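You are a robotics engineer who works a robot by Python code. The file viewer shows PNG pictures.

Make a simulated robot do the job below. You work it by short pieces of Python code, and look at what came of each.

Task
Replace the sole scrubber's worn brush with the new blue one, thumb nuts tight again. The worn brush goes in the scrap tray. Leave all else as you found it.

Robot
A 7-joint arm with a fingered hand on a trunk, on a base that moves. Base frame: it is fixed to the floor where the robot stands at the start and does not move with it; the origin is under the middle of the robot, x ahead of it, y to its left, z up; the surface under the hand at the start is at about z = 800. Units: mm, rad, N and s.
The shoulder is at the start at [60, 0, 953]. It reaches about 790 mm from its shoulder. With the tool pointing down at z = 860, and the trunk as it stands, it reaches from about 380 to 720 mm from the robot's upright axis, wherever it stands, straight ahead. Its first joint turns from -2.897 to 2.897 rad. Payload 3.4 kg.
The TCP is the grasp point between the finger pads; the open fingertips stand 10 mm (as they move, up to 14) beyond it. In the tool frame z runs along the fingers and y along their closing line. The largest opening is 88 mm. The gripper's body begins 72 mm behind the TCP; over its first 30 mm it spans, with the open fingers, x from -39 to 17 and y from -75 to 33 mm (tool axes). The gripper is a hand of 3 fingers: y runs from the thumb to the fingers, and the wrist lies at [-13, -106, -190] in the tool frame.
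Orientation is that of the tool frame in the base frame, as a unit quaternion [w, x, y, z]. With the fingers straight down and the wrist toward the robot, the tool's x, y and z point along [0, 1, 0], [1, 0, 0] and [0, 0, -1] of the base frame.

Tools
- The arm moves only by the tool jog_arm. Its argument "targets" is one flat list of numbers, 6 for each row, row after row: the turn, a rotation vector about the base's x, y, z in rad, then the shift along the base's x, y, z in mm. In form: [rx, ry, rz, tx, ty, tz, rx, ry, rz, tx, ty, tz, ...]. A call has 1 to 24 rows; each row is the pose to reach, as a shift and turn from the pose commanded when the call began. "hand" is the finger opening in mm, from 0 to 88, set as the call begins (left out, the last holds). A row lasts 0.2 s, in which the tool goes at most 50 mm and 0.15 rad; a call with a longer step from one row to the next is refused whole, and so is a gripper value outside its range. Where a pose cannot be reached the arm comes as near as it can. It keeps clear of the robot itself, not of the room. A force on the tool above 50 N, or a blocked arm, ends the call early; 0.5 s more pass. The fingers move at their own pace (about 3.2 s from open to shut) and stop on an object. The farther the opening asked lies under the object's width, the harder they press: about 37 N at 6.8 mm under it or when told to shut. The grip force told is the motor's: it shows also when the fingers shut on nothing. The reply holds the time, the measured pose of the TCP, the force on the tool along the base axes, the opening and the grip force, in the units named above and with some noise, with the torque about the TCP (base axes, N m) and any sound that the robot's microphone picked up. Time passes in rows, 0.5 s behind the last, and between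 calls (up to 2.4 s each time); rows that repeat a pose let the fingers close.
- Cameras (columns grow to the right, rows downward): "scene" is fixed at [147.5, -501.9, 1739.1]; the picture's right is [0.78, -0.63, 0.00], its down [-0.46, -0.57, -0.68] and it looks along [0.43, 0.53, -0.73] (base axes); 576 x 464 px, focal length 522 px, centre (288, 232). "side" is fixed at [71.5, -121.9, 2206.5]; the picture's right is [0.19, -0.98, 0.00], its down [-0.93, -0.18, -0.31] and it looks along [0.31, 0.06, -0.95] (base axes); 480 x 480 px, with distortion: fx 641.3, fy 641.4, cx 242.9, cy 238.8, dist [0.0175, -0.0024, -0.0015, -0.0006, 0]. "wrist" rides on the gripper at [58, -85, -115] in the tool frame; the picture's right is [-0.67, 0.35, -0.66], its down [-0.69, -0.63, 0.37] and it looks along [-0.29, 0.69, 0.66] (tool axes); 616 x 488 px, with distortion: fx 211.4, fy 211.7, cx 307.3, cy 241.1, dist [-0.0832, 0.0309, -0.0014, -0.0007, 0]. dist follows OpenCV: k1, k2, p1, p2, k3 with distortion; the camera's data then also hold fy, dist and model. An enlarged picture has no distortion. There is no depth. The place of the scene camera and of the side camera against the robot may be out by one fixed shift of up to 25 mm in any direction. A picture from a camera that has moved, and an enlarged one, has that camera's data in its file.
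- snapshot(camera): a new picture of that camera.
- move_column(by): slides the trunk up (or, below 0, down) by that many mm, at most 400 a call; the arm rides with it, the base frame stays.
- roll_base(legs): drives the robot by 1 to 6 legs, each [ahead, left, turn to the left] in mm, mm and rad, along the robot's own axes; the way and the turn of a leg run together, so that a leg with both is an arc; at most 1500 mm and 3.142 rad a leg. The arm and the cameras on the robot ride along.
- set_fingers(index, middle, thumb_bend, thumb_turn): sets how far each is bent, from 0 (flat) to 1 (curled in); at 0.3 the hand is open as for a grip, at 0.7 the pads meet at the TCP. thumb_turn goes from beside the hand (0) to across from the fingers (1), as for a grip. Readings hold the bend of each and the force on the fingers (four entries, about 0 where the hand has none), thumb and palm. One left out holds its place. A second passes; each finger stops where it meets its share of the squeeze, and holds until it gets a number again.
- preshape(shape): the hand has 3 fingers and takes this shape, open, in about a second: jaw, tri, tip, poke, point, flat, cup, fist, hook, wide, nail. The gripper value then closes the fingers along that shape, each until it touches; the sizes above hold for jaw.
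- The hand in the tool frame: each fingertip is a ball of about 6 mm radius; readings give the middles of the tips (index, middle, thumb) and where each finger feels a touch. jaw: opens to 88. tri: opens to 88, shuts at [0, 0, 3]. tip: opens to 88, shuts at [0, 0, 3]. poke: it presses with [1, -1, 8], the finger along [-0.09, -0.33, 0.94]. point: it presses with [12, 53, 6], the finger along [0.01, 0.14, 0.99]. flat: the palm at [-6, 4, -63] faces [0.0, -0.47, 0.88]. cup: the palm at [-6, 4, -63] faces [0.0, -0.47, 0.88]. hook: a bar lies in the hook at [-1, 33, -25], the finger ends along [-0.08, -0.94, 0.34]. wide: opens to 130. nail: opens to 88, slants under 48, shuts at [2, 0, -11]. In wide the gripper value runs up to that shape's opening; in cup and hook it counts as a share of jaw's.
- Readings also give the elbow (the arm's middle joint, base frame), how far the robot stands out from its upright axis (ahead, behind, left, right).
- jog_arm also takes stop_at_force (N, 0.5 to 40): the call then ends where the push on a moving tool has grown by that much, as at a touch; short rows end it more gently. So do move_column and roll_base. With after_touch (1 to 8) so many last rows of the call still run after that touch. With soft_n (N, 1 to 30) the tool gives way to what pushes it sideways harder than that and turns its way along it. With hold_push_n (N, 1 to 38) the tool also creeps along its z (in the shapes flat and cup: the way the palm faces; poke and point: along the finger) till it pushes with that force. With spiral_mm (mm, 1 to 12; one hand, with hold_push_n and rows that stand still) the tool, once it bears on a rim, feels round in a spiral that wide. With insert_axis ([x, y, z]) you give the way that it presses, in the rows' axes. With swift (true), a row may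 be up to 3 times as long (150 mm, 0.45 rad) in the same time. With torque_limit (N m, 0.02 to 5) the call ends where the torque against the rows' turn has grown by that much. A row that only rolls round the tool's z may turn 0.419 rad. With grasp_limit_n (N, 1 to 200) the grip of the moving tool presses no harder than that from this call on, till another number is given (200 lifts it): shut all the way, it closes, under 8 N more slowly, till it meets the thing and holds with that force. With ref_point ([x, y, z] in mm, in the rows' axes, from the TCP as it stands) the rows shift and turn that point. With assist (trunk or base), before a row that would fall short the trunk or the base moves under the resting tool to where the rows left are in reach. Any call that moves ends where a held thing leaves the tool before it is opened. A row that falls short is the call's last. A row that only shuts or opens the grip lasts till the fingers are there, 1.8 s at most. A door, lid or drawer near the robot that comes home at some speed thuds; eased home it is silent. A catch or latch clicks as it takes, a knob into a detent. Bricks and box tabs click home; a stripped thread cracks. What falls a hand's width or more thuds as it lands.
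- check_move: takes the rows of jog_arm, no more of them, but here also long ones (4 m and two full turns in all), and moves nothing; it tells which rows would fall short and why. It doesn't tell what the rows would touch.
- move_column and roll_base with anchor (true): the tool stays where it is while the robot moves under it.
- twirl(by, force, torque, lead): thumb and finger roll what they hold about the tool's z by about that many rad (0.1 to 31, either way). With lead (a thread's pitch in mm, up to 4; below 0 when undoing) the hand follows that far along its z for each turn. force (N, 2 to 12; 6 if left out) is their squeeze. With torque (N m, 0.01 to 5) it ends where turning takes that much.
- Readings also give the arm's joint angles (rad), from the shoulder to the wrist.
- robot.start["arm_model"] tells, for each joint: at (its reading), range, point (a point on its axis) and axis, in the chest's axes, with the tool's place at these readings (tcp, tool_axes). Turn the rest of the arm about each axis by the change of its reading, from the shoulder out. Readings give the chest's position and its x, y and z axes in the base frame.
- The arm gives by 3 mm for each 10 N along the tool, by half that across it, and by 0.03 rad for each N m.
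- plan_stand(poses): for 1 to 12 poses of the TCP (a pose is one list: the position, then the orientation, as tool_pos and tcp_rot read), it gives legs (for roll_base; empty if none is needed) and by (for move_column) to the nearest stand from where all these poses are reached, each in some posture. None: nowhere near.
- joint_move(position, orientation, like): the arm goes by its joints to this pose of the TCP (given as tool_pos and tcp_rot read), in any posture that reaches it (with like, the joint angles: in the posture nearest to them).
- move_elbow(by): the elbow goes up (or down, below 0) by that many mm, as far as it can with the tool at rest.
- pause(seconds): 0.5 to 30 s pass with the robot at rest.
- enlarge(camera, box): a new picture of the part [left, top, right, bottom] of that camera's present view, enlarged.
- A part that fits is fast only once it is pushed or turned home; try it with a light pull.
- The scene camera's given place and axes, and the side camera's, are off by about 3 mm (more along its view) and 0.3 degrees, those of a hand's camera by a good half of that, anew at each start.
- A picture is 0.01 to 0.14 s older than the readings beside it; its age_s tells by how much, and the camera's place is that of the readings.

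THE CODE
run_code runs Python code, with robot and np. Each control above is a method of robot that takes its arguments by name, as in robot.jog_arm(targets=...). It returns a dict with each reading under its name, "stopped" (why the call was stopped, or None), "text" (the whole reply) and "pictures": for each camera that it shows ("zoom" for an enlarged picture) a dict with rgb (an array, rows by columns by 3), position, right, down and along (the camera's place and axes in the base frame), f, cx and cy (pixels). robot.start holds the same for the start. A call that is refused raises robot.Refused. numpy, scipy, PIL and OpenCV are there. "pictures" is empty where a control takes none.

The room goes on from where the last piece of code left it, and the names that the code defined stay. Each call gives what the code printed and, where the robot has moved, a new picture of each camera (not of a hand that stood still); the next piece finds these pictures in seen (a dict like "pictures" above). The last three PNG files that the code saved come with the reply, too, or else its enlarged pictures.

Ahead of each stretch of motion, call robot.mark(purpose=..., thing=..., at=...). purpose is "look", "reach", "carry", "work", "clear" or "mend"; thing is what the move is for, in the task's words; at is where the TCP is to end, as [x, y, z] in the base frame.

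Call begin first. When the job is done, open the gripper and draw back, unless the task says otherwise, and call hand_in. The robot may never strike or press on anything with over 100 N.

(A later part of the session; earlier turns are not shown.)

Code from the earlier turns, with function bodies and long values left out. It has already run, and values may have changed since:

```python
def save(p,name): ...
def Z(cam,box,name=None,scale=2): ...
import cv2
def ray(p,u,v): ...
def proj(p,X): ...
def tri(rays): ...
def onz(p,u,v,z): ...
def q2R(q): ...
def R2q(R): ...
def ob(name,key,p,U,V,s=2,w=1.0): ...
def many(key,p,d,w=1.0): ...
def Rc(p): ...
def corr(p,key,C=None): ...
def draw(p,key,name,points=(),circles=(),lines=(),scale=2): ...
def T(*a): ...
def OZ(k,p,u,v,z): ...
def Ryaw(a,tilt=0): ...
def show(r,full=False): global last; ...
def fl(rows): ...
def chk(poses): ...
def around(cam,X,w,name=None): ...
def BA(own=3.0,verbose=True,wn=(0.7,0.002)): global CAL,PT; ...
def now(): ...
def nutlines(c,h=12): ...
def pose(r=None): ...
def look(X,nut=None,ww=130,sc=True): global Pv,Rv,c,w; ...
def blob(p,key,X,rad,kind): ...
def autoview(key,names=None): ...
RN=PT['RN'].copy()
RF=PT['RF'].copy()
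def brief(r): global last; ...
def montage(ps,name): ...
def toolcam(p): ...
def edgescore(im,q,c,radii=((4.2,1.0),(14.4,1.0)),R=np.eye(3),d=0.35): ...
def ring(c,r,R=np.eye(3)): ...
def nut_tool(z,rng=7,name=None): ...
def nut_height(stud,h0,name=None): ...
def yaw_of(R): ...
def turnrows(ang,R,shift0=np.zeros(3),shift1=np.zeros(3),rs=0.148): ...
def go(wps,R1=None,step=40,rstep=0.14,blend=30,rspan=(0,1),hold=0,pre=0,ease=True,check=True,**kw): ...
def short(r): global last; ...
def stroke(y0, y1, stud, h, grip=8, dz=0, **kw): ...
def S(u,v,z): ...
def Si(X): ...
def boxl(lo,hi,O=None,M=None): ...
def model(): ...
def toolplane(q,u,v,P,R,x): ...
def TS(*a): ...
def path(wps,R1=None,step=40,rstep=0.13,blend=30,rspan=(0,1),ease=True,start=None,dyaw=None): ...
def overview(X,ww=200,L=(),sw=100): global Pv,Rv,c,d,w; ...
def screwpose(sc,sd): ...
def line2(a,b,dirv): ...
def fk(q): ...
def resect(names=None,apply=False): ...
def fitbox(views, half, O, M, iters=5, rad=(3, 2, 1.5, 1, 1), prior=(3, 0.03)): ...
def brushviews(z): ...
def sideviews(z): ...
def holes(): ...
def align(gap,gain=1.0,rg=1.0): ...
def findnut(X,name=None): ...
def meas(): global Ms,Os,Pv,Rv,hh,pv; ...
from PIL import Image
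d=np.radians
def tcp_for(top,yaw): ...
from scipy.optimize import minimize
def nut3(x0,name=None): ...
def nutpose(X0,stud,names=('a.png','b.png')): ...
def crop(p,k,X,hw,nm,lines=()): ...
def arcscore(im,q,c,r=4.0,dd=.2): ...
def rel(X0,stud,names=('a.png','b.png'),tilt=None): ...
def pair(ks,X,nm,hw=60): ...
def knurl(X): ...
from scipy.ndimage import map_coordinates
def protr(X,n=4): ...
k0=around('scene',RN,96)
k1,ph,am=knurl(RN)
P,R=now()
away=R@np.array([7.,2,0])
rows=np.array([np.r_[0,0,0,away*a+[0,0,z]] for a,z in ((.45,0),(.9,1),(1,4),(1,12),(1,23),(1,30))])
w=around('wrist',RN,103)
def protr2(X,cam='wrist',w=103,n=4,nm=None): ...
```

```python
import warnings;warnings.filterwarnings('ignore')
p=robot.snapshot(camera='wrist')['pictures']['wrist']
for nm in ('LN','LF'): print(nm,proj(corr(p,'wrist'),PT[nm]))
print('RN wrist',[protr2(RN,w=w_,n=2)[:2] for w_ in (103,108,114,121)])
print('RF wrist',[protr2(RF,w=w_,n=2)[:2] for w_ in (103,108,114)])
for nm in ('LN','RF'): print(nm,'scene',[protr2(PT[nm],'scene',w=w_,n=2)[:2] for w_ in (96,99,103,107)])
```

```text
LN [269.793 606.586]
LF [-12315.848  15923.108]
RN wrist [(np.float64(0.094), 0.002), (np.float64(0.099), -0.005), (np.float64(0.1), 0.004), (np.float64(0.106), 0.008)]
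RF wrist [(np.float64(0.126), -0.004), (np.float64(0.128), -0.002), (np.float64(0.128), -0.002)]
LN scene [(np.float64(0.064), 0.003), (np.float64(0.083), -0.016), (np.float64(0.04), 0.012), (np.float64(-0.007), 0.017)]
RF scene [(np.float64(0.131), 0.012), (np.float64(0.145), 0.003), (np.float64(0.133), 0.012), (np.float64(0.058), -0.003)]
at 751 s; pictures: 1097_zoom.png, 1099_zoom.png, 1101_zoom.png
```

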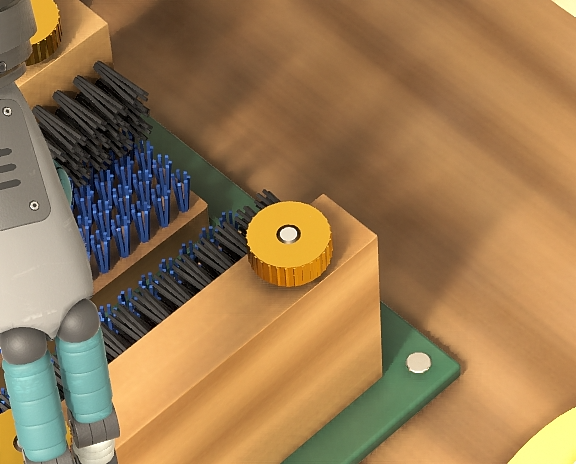

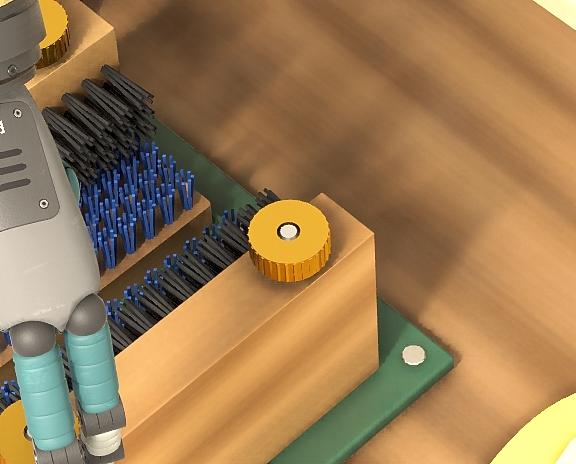

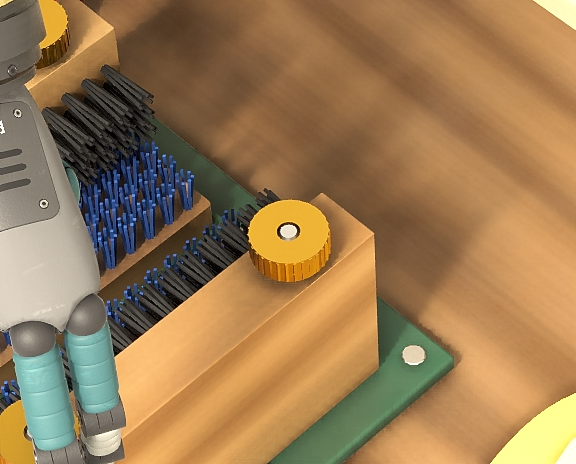

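```python
P,R=now();end=np.array([370,-150,1050])
robot.mark(purpose='clear',thing='sole scrubber',at=end.tolist())
r=go([P+[0,-10,60],end],Ryaw(d(-100)),blend=40,hand=88)
overview
a_=around('scene',np.array([425,110,860]),200);draw(a_,'scene','a.png')
b_=around('side',np.array([425,110,860]),200);draw(b_,'side','b.png')
for nm in ('LN','LF','RN','RF'): print(nm,'scene',[protr2(PT[nm],'scene',w=w_,n=2)[0] for w_ in (96,99,103)])
```

```text
t: 753.7 | tool_pos: [370.3, -151.3, 1052.0] | tcp_rot: [-0.002, 0.996, -0.089, -0.004] | force: [-0.4, 0.0, 0.1] | moment: [0.0, 0.01, 0.06] | grip_width: 87.4 | gripper_force: 0.0 | finger forces: [0.0, 0.0, 0.0, 0.1, 0.0, 0.0] | fingertips: [[5.6, 49.8, 2.9], [-10.1, 48.9, 2.1], [0.5, -50.1, 0.8]] | joint angles: [1.447, -0.276, 1.054, 1.702, -0.401, 1.522, 1.477] | elbow: [78.9, 32.7, 1207.6] | joints allow a turn about the tool's z of: [0.175, -3.316]
LN scene [np.float64(0.072), np.float64(0.086), np.float64(0.044)]
LF scene [np.float64(-4.644), np.float64(-4.468), np.float64(-4.279)]
RN scene [np.float64(0.184), np.float64(0.166), np.float64(0.16)]
RF scene [np.float64(0.002), np.float64(-0.003), np.float64(0.029)]
at 754 s; pictures: scene, wrist, side, a.png, b.png
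```

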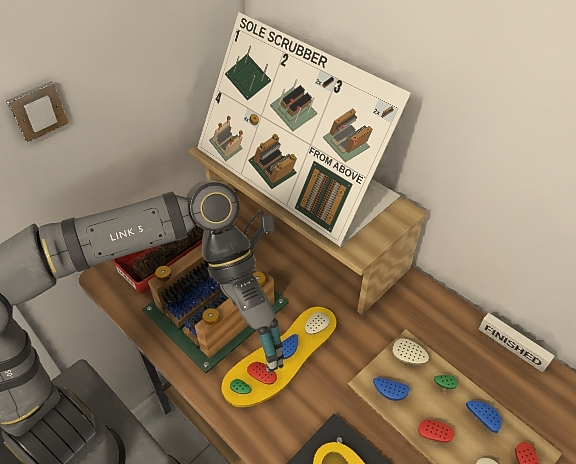

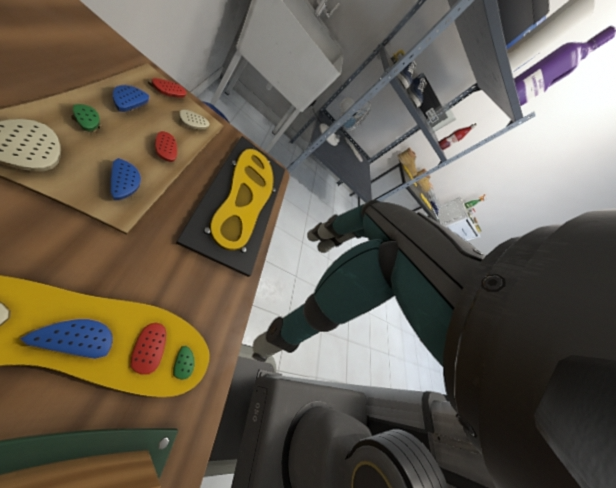

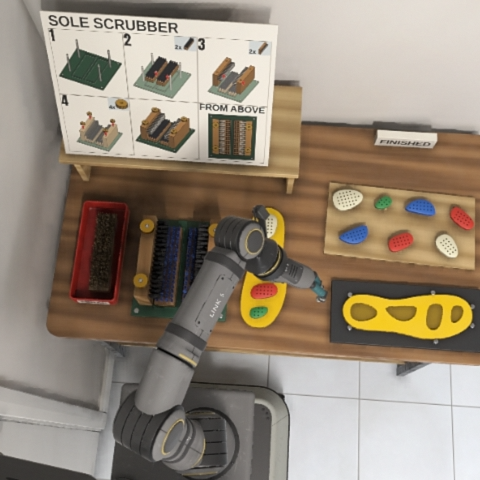

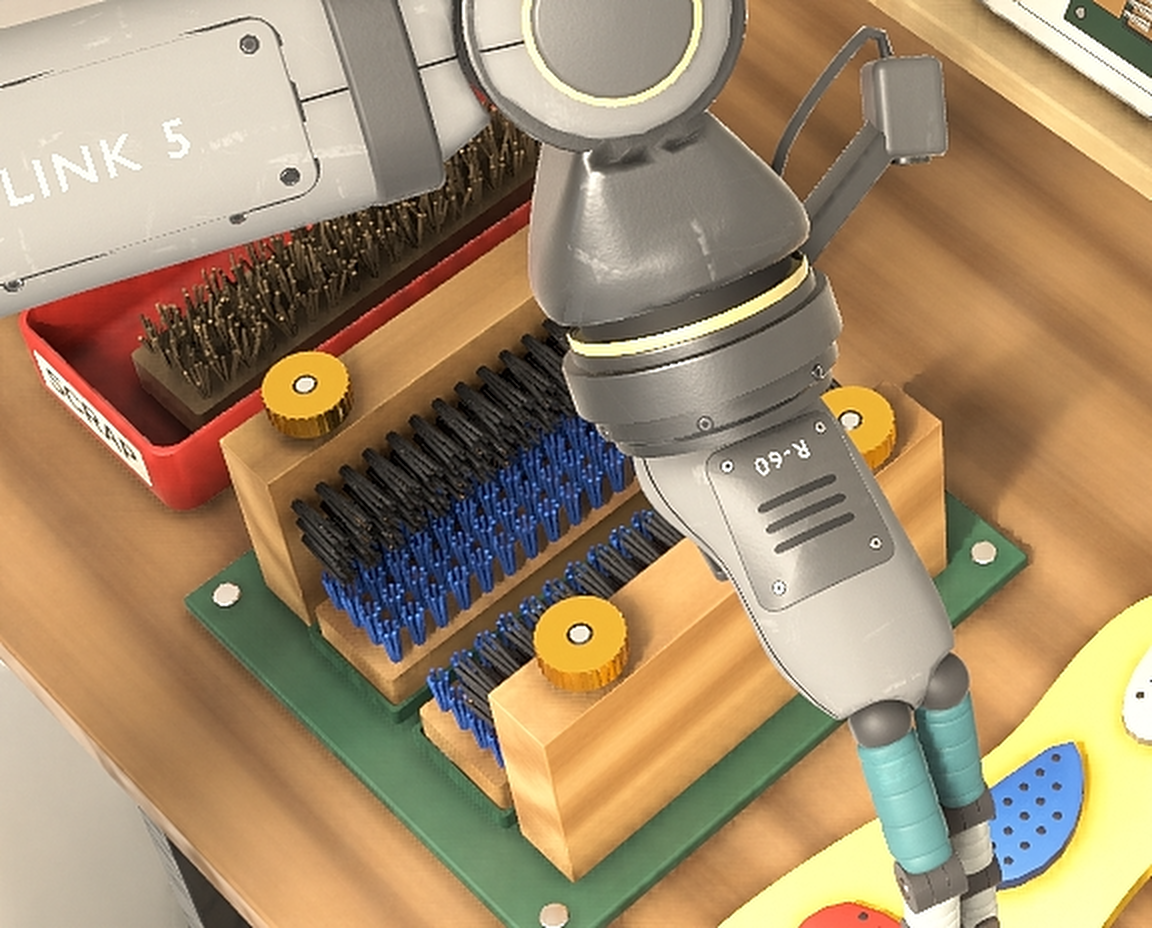

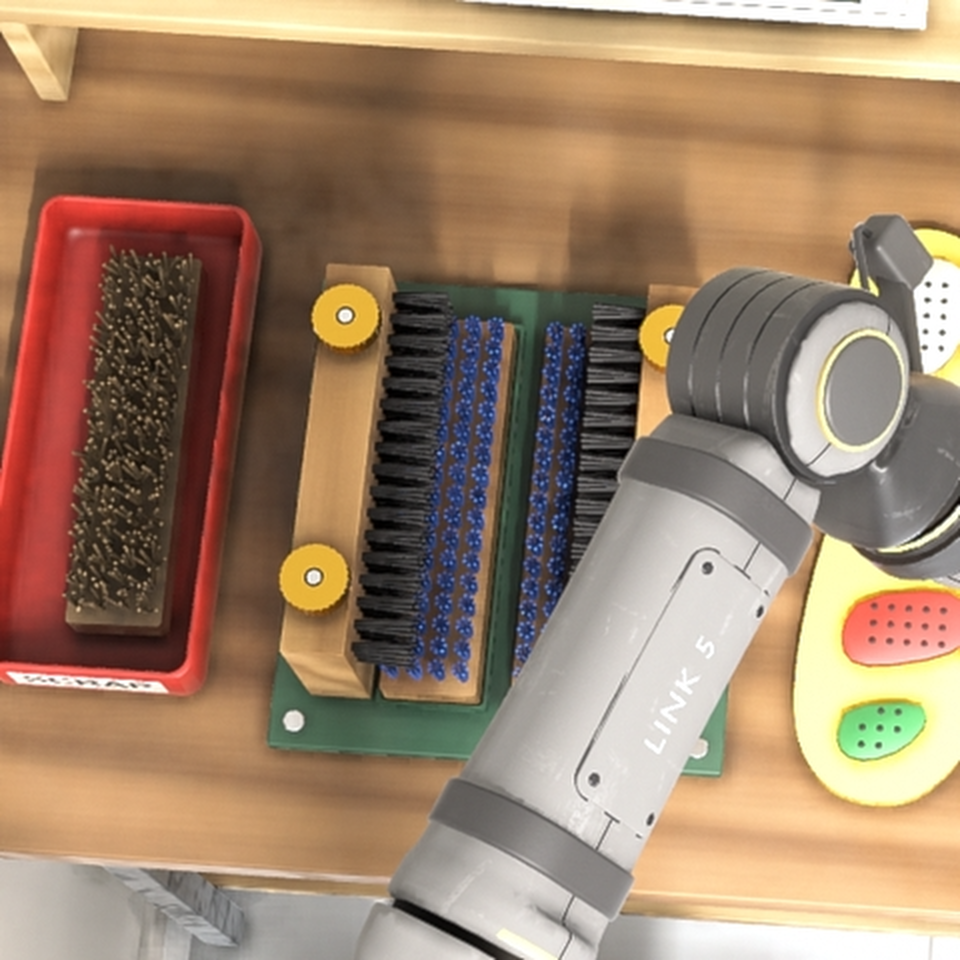

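```python
for cam,nm in (('side','a.png'),('scene','b.png')):
    a=np.asarray(robot.start['pictures'][cam]['rgb']).astype(np.uint8);b=np.asarray(robot.snapshot(camera=cam)['pictures'][cam]['rgb']).astype(np.uint8)
    im=np.hstack([a,b]);Image.fromarray(cv2.resize(im,None,fx=1.6,fy=1.6,interpolation=cv2.INTER_LANCZOS4)).save(nm)
```

```text
at 754 s; pictures: a.png, b.png
```

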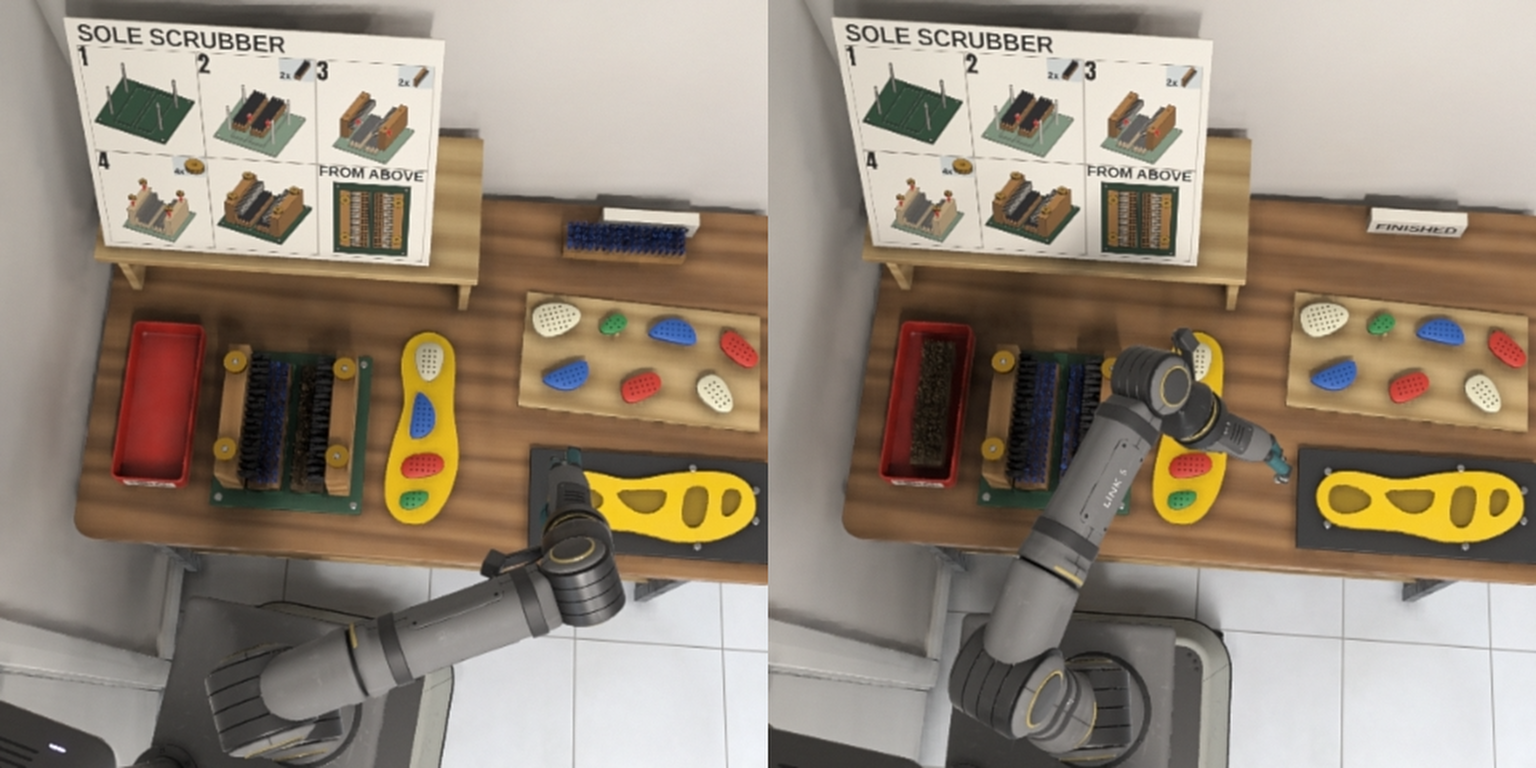

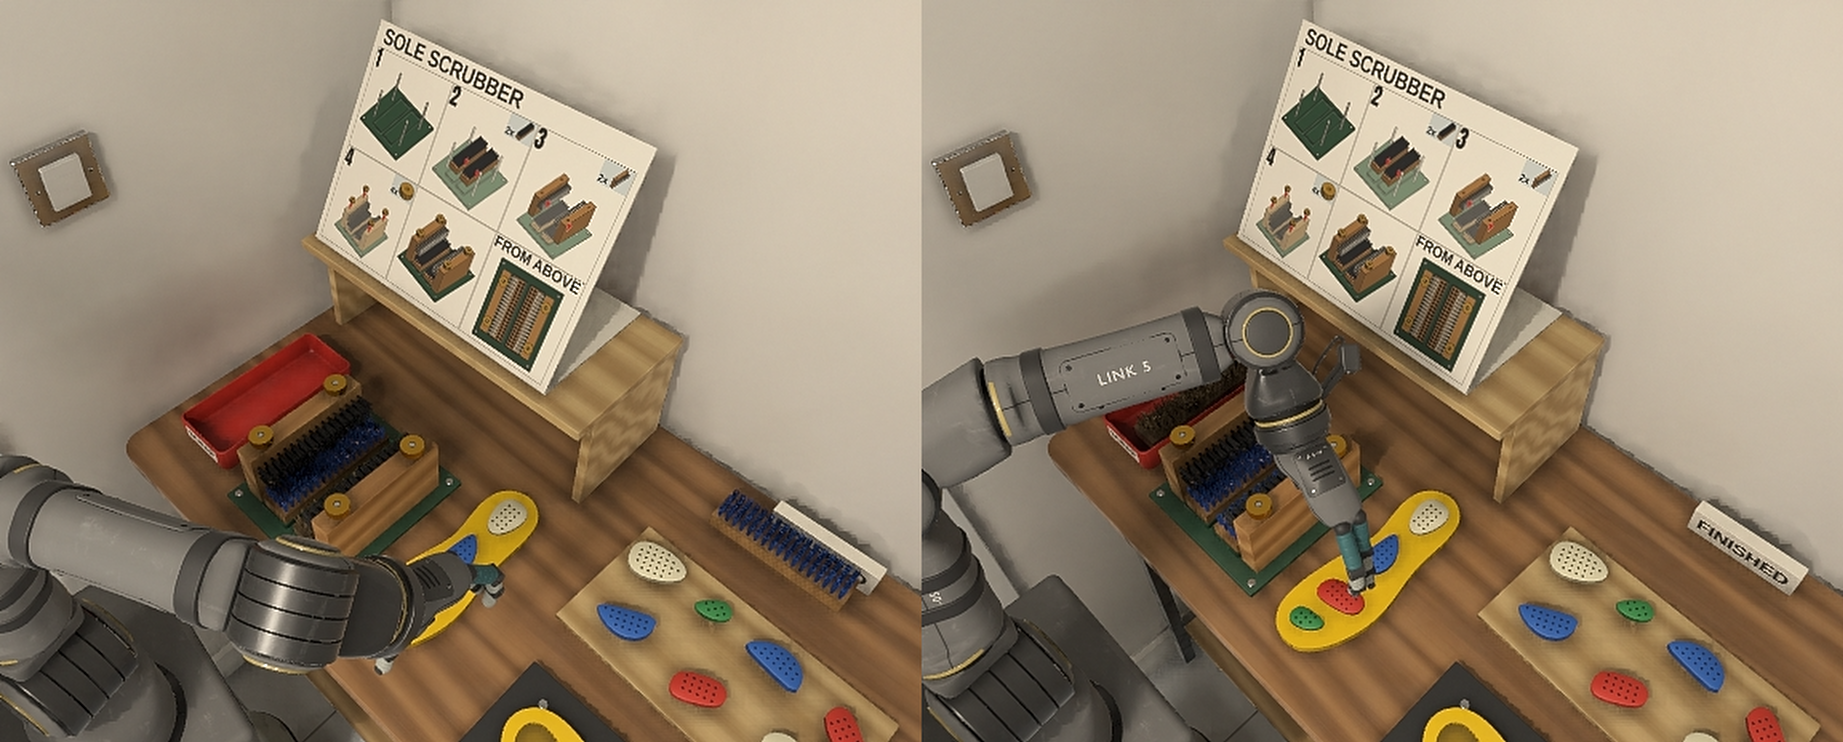

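Request:
hand_in()

```text
Handed in.
```

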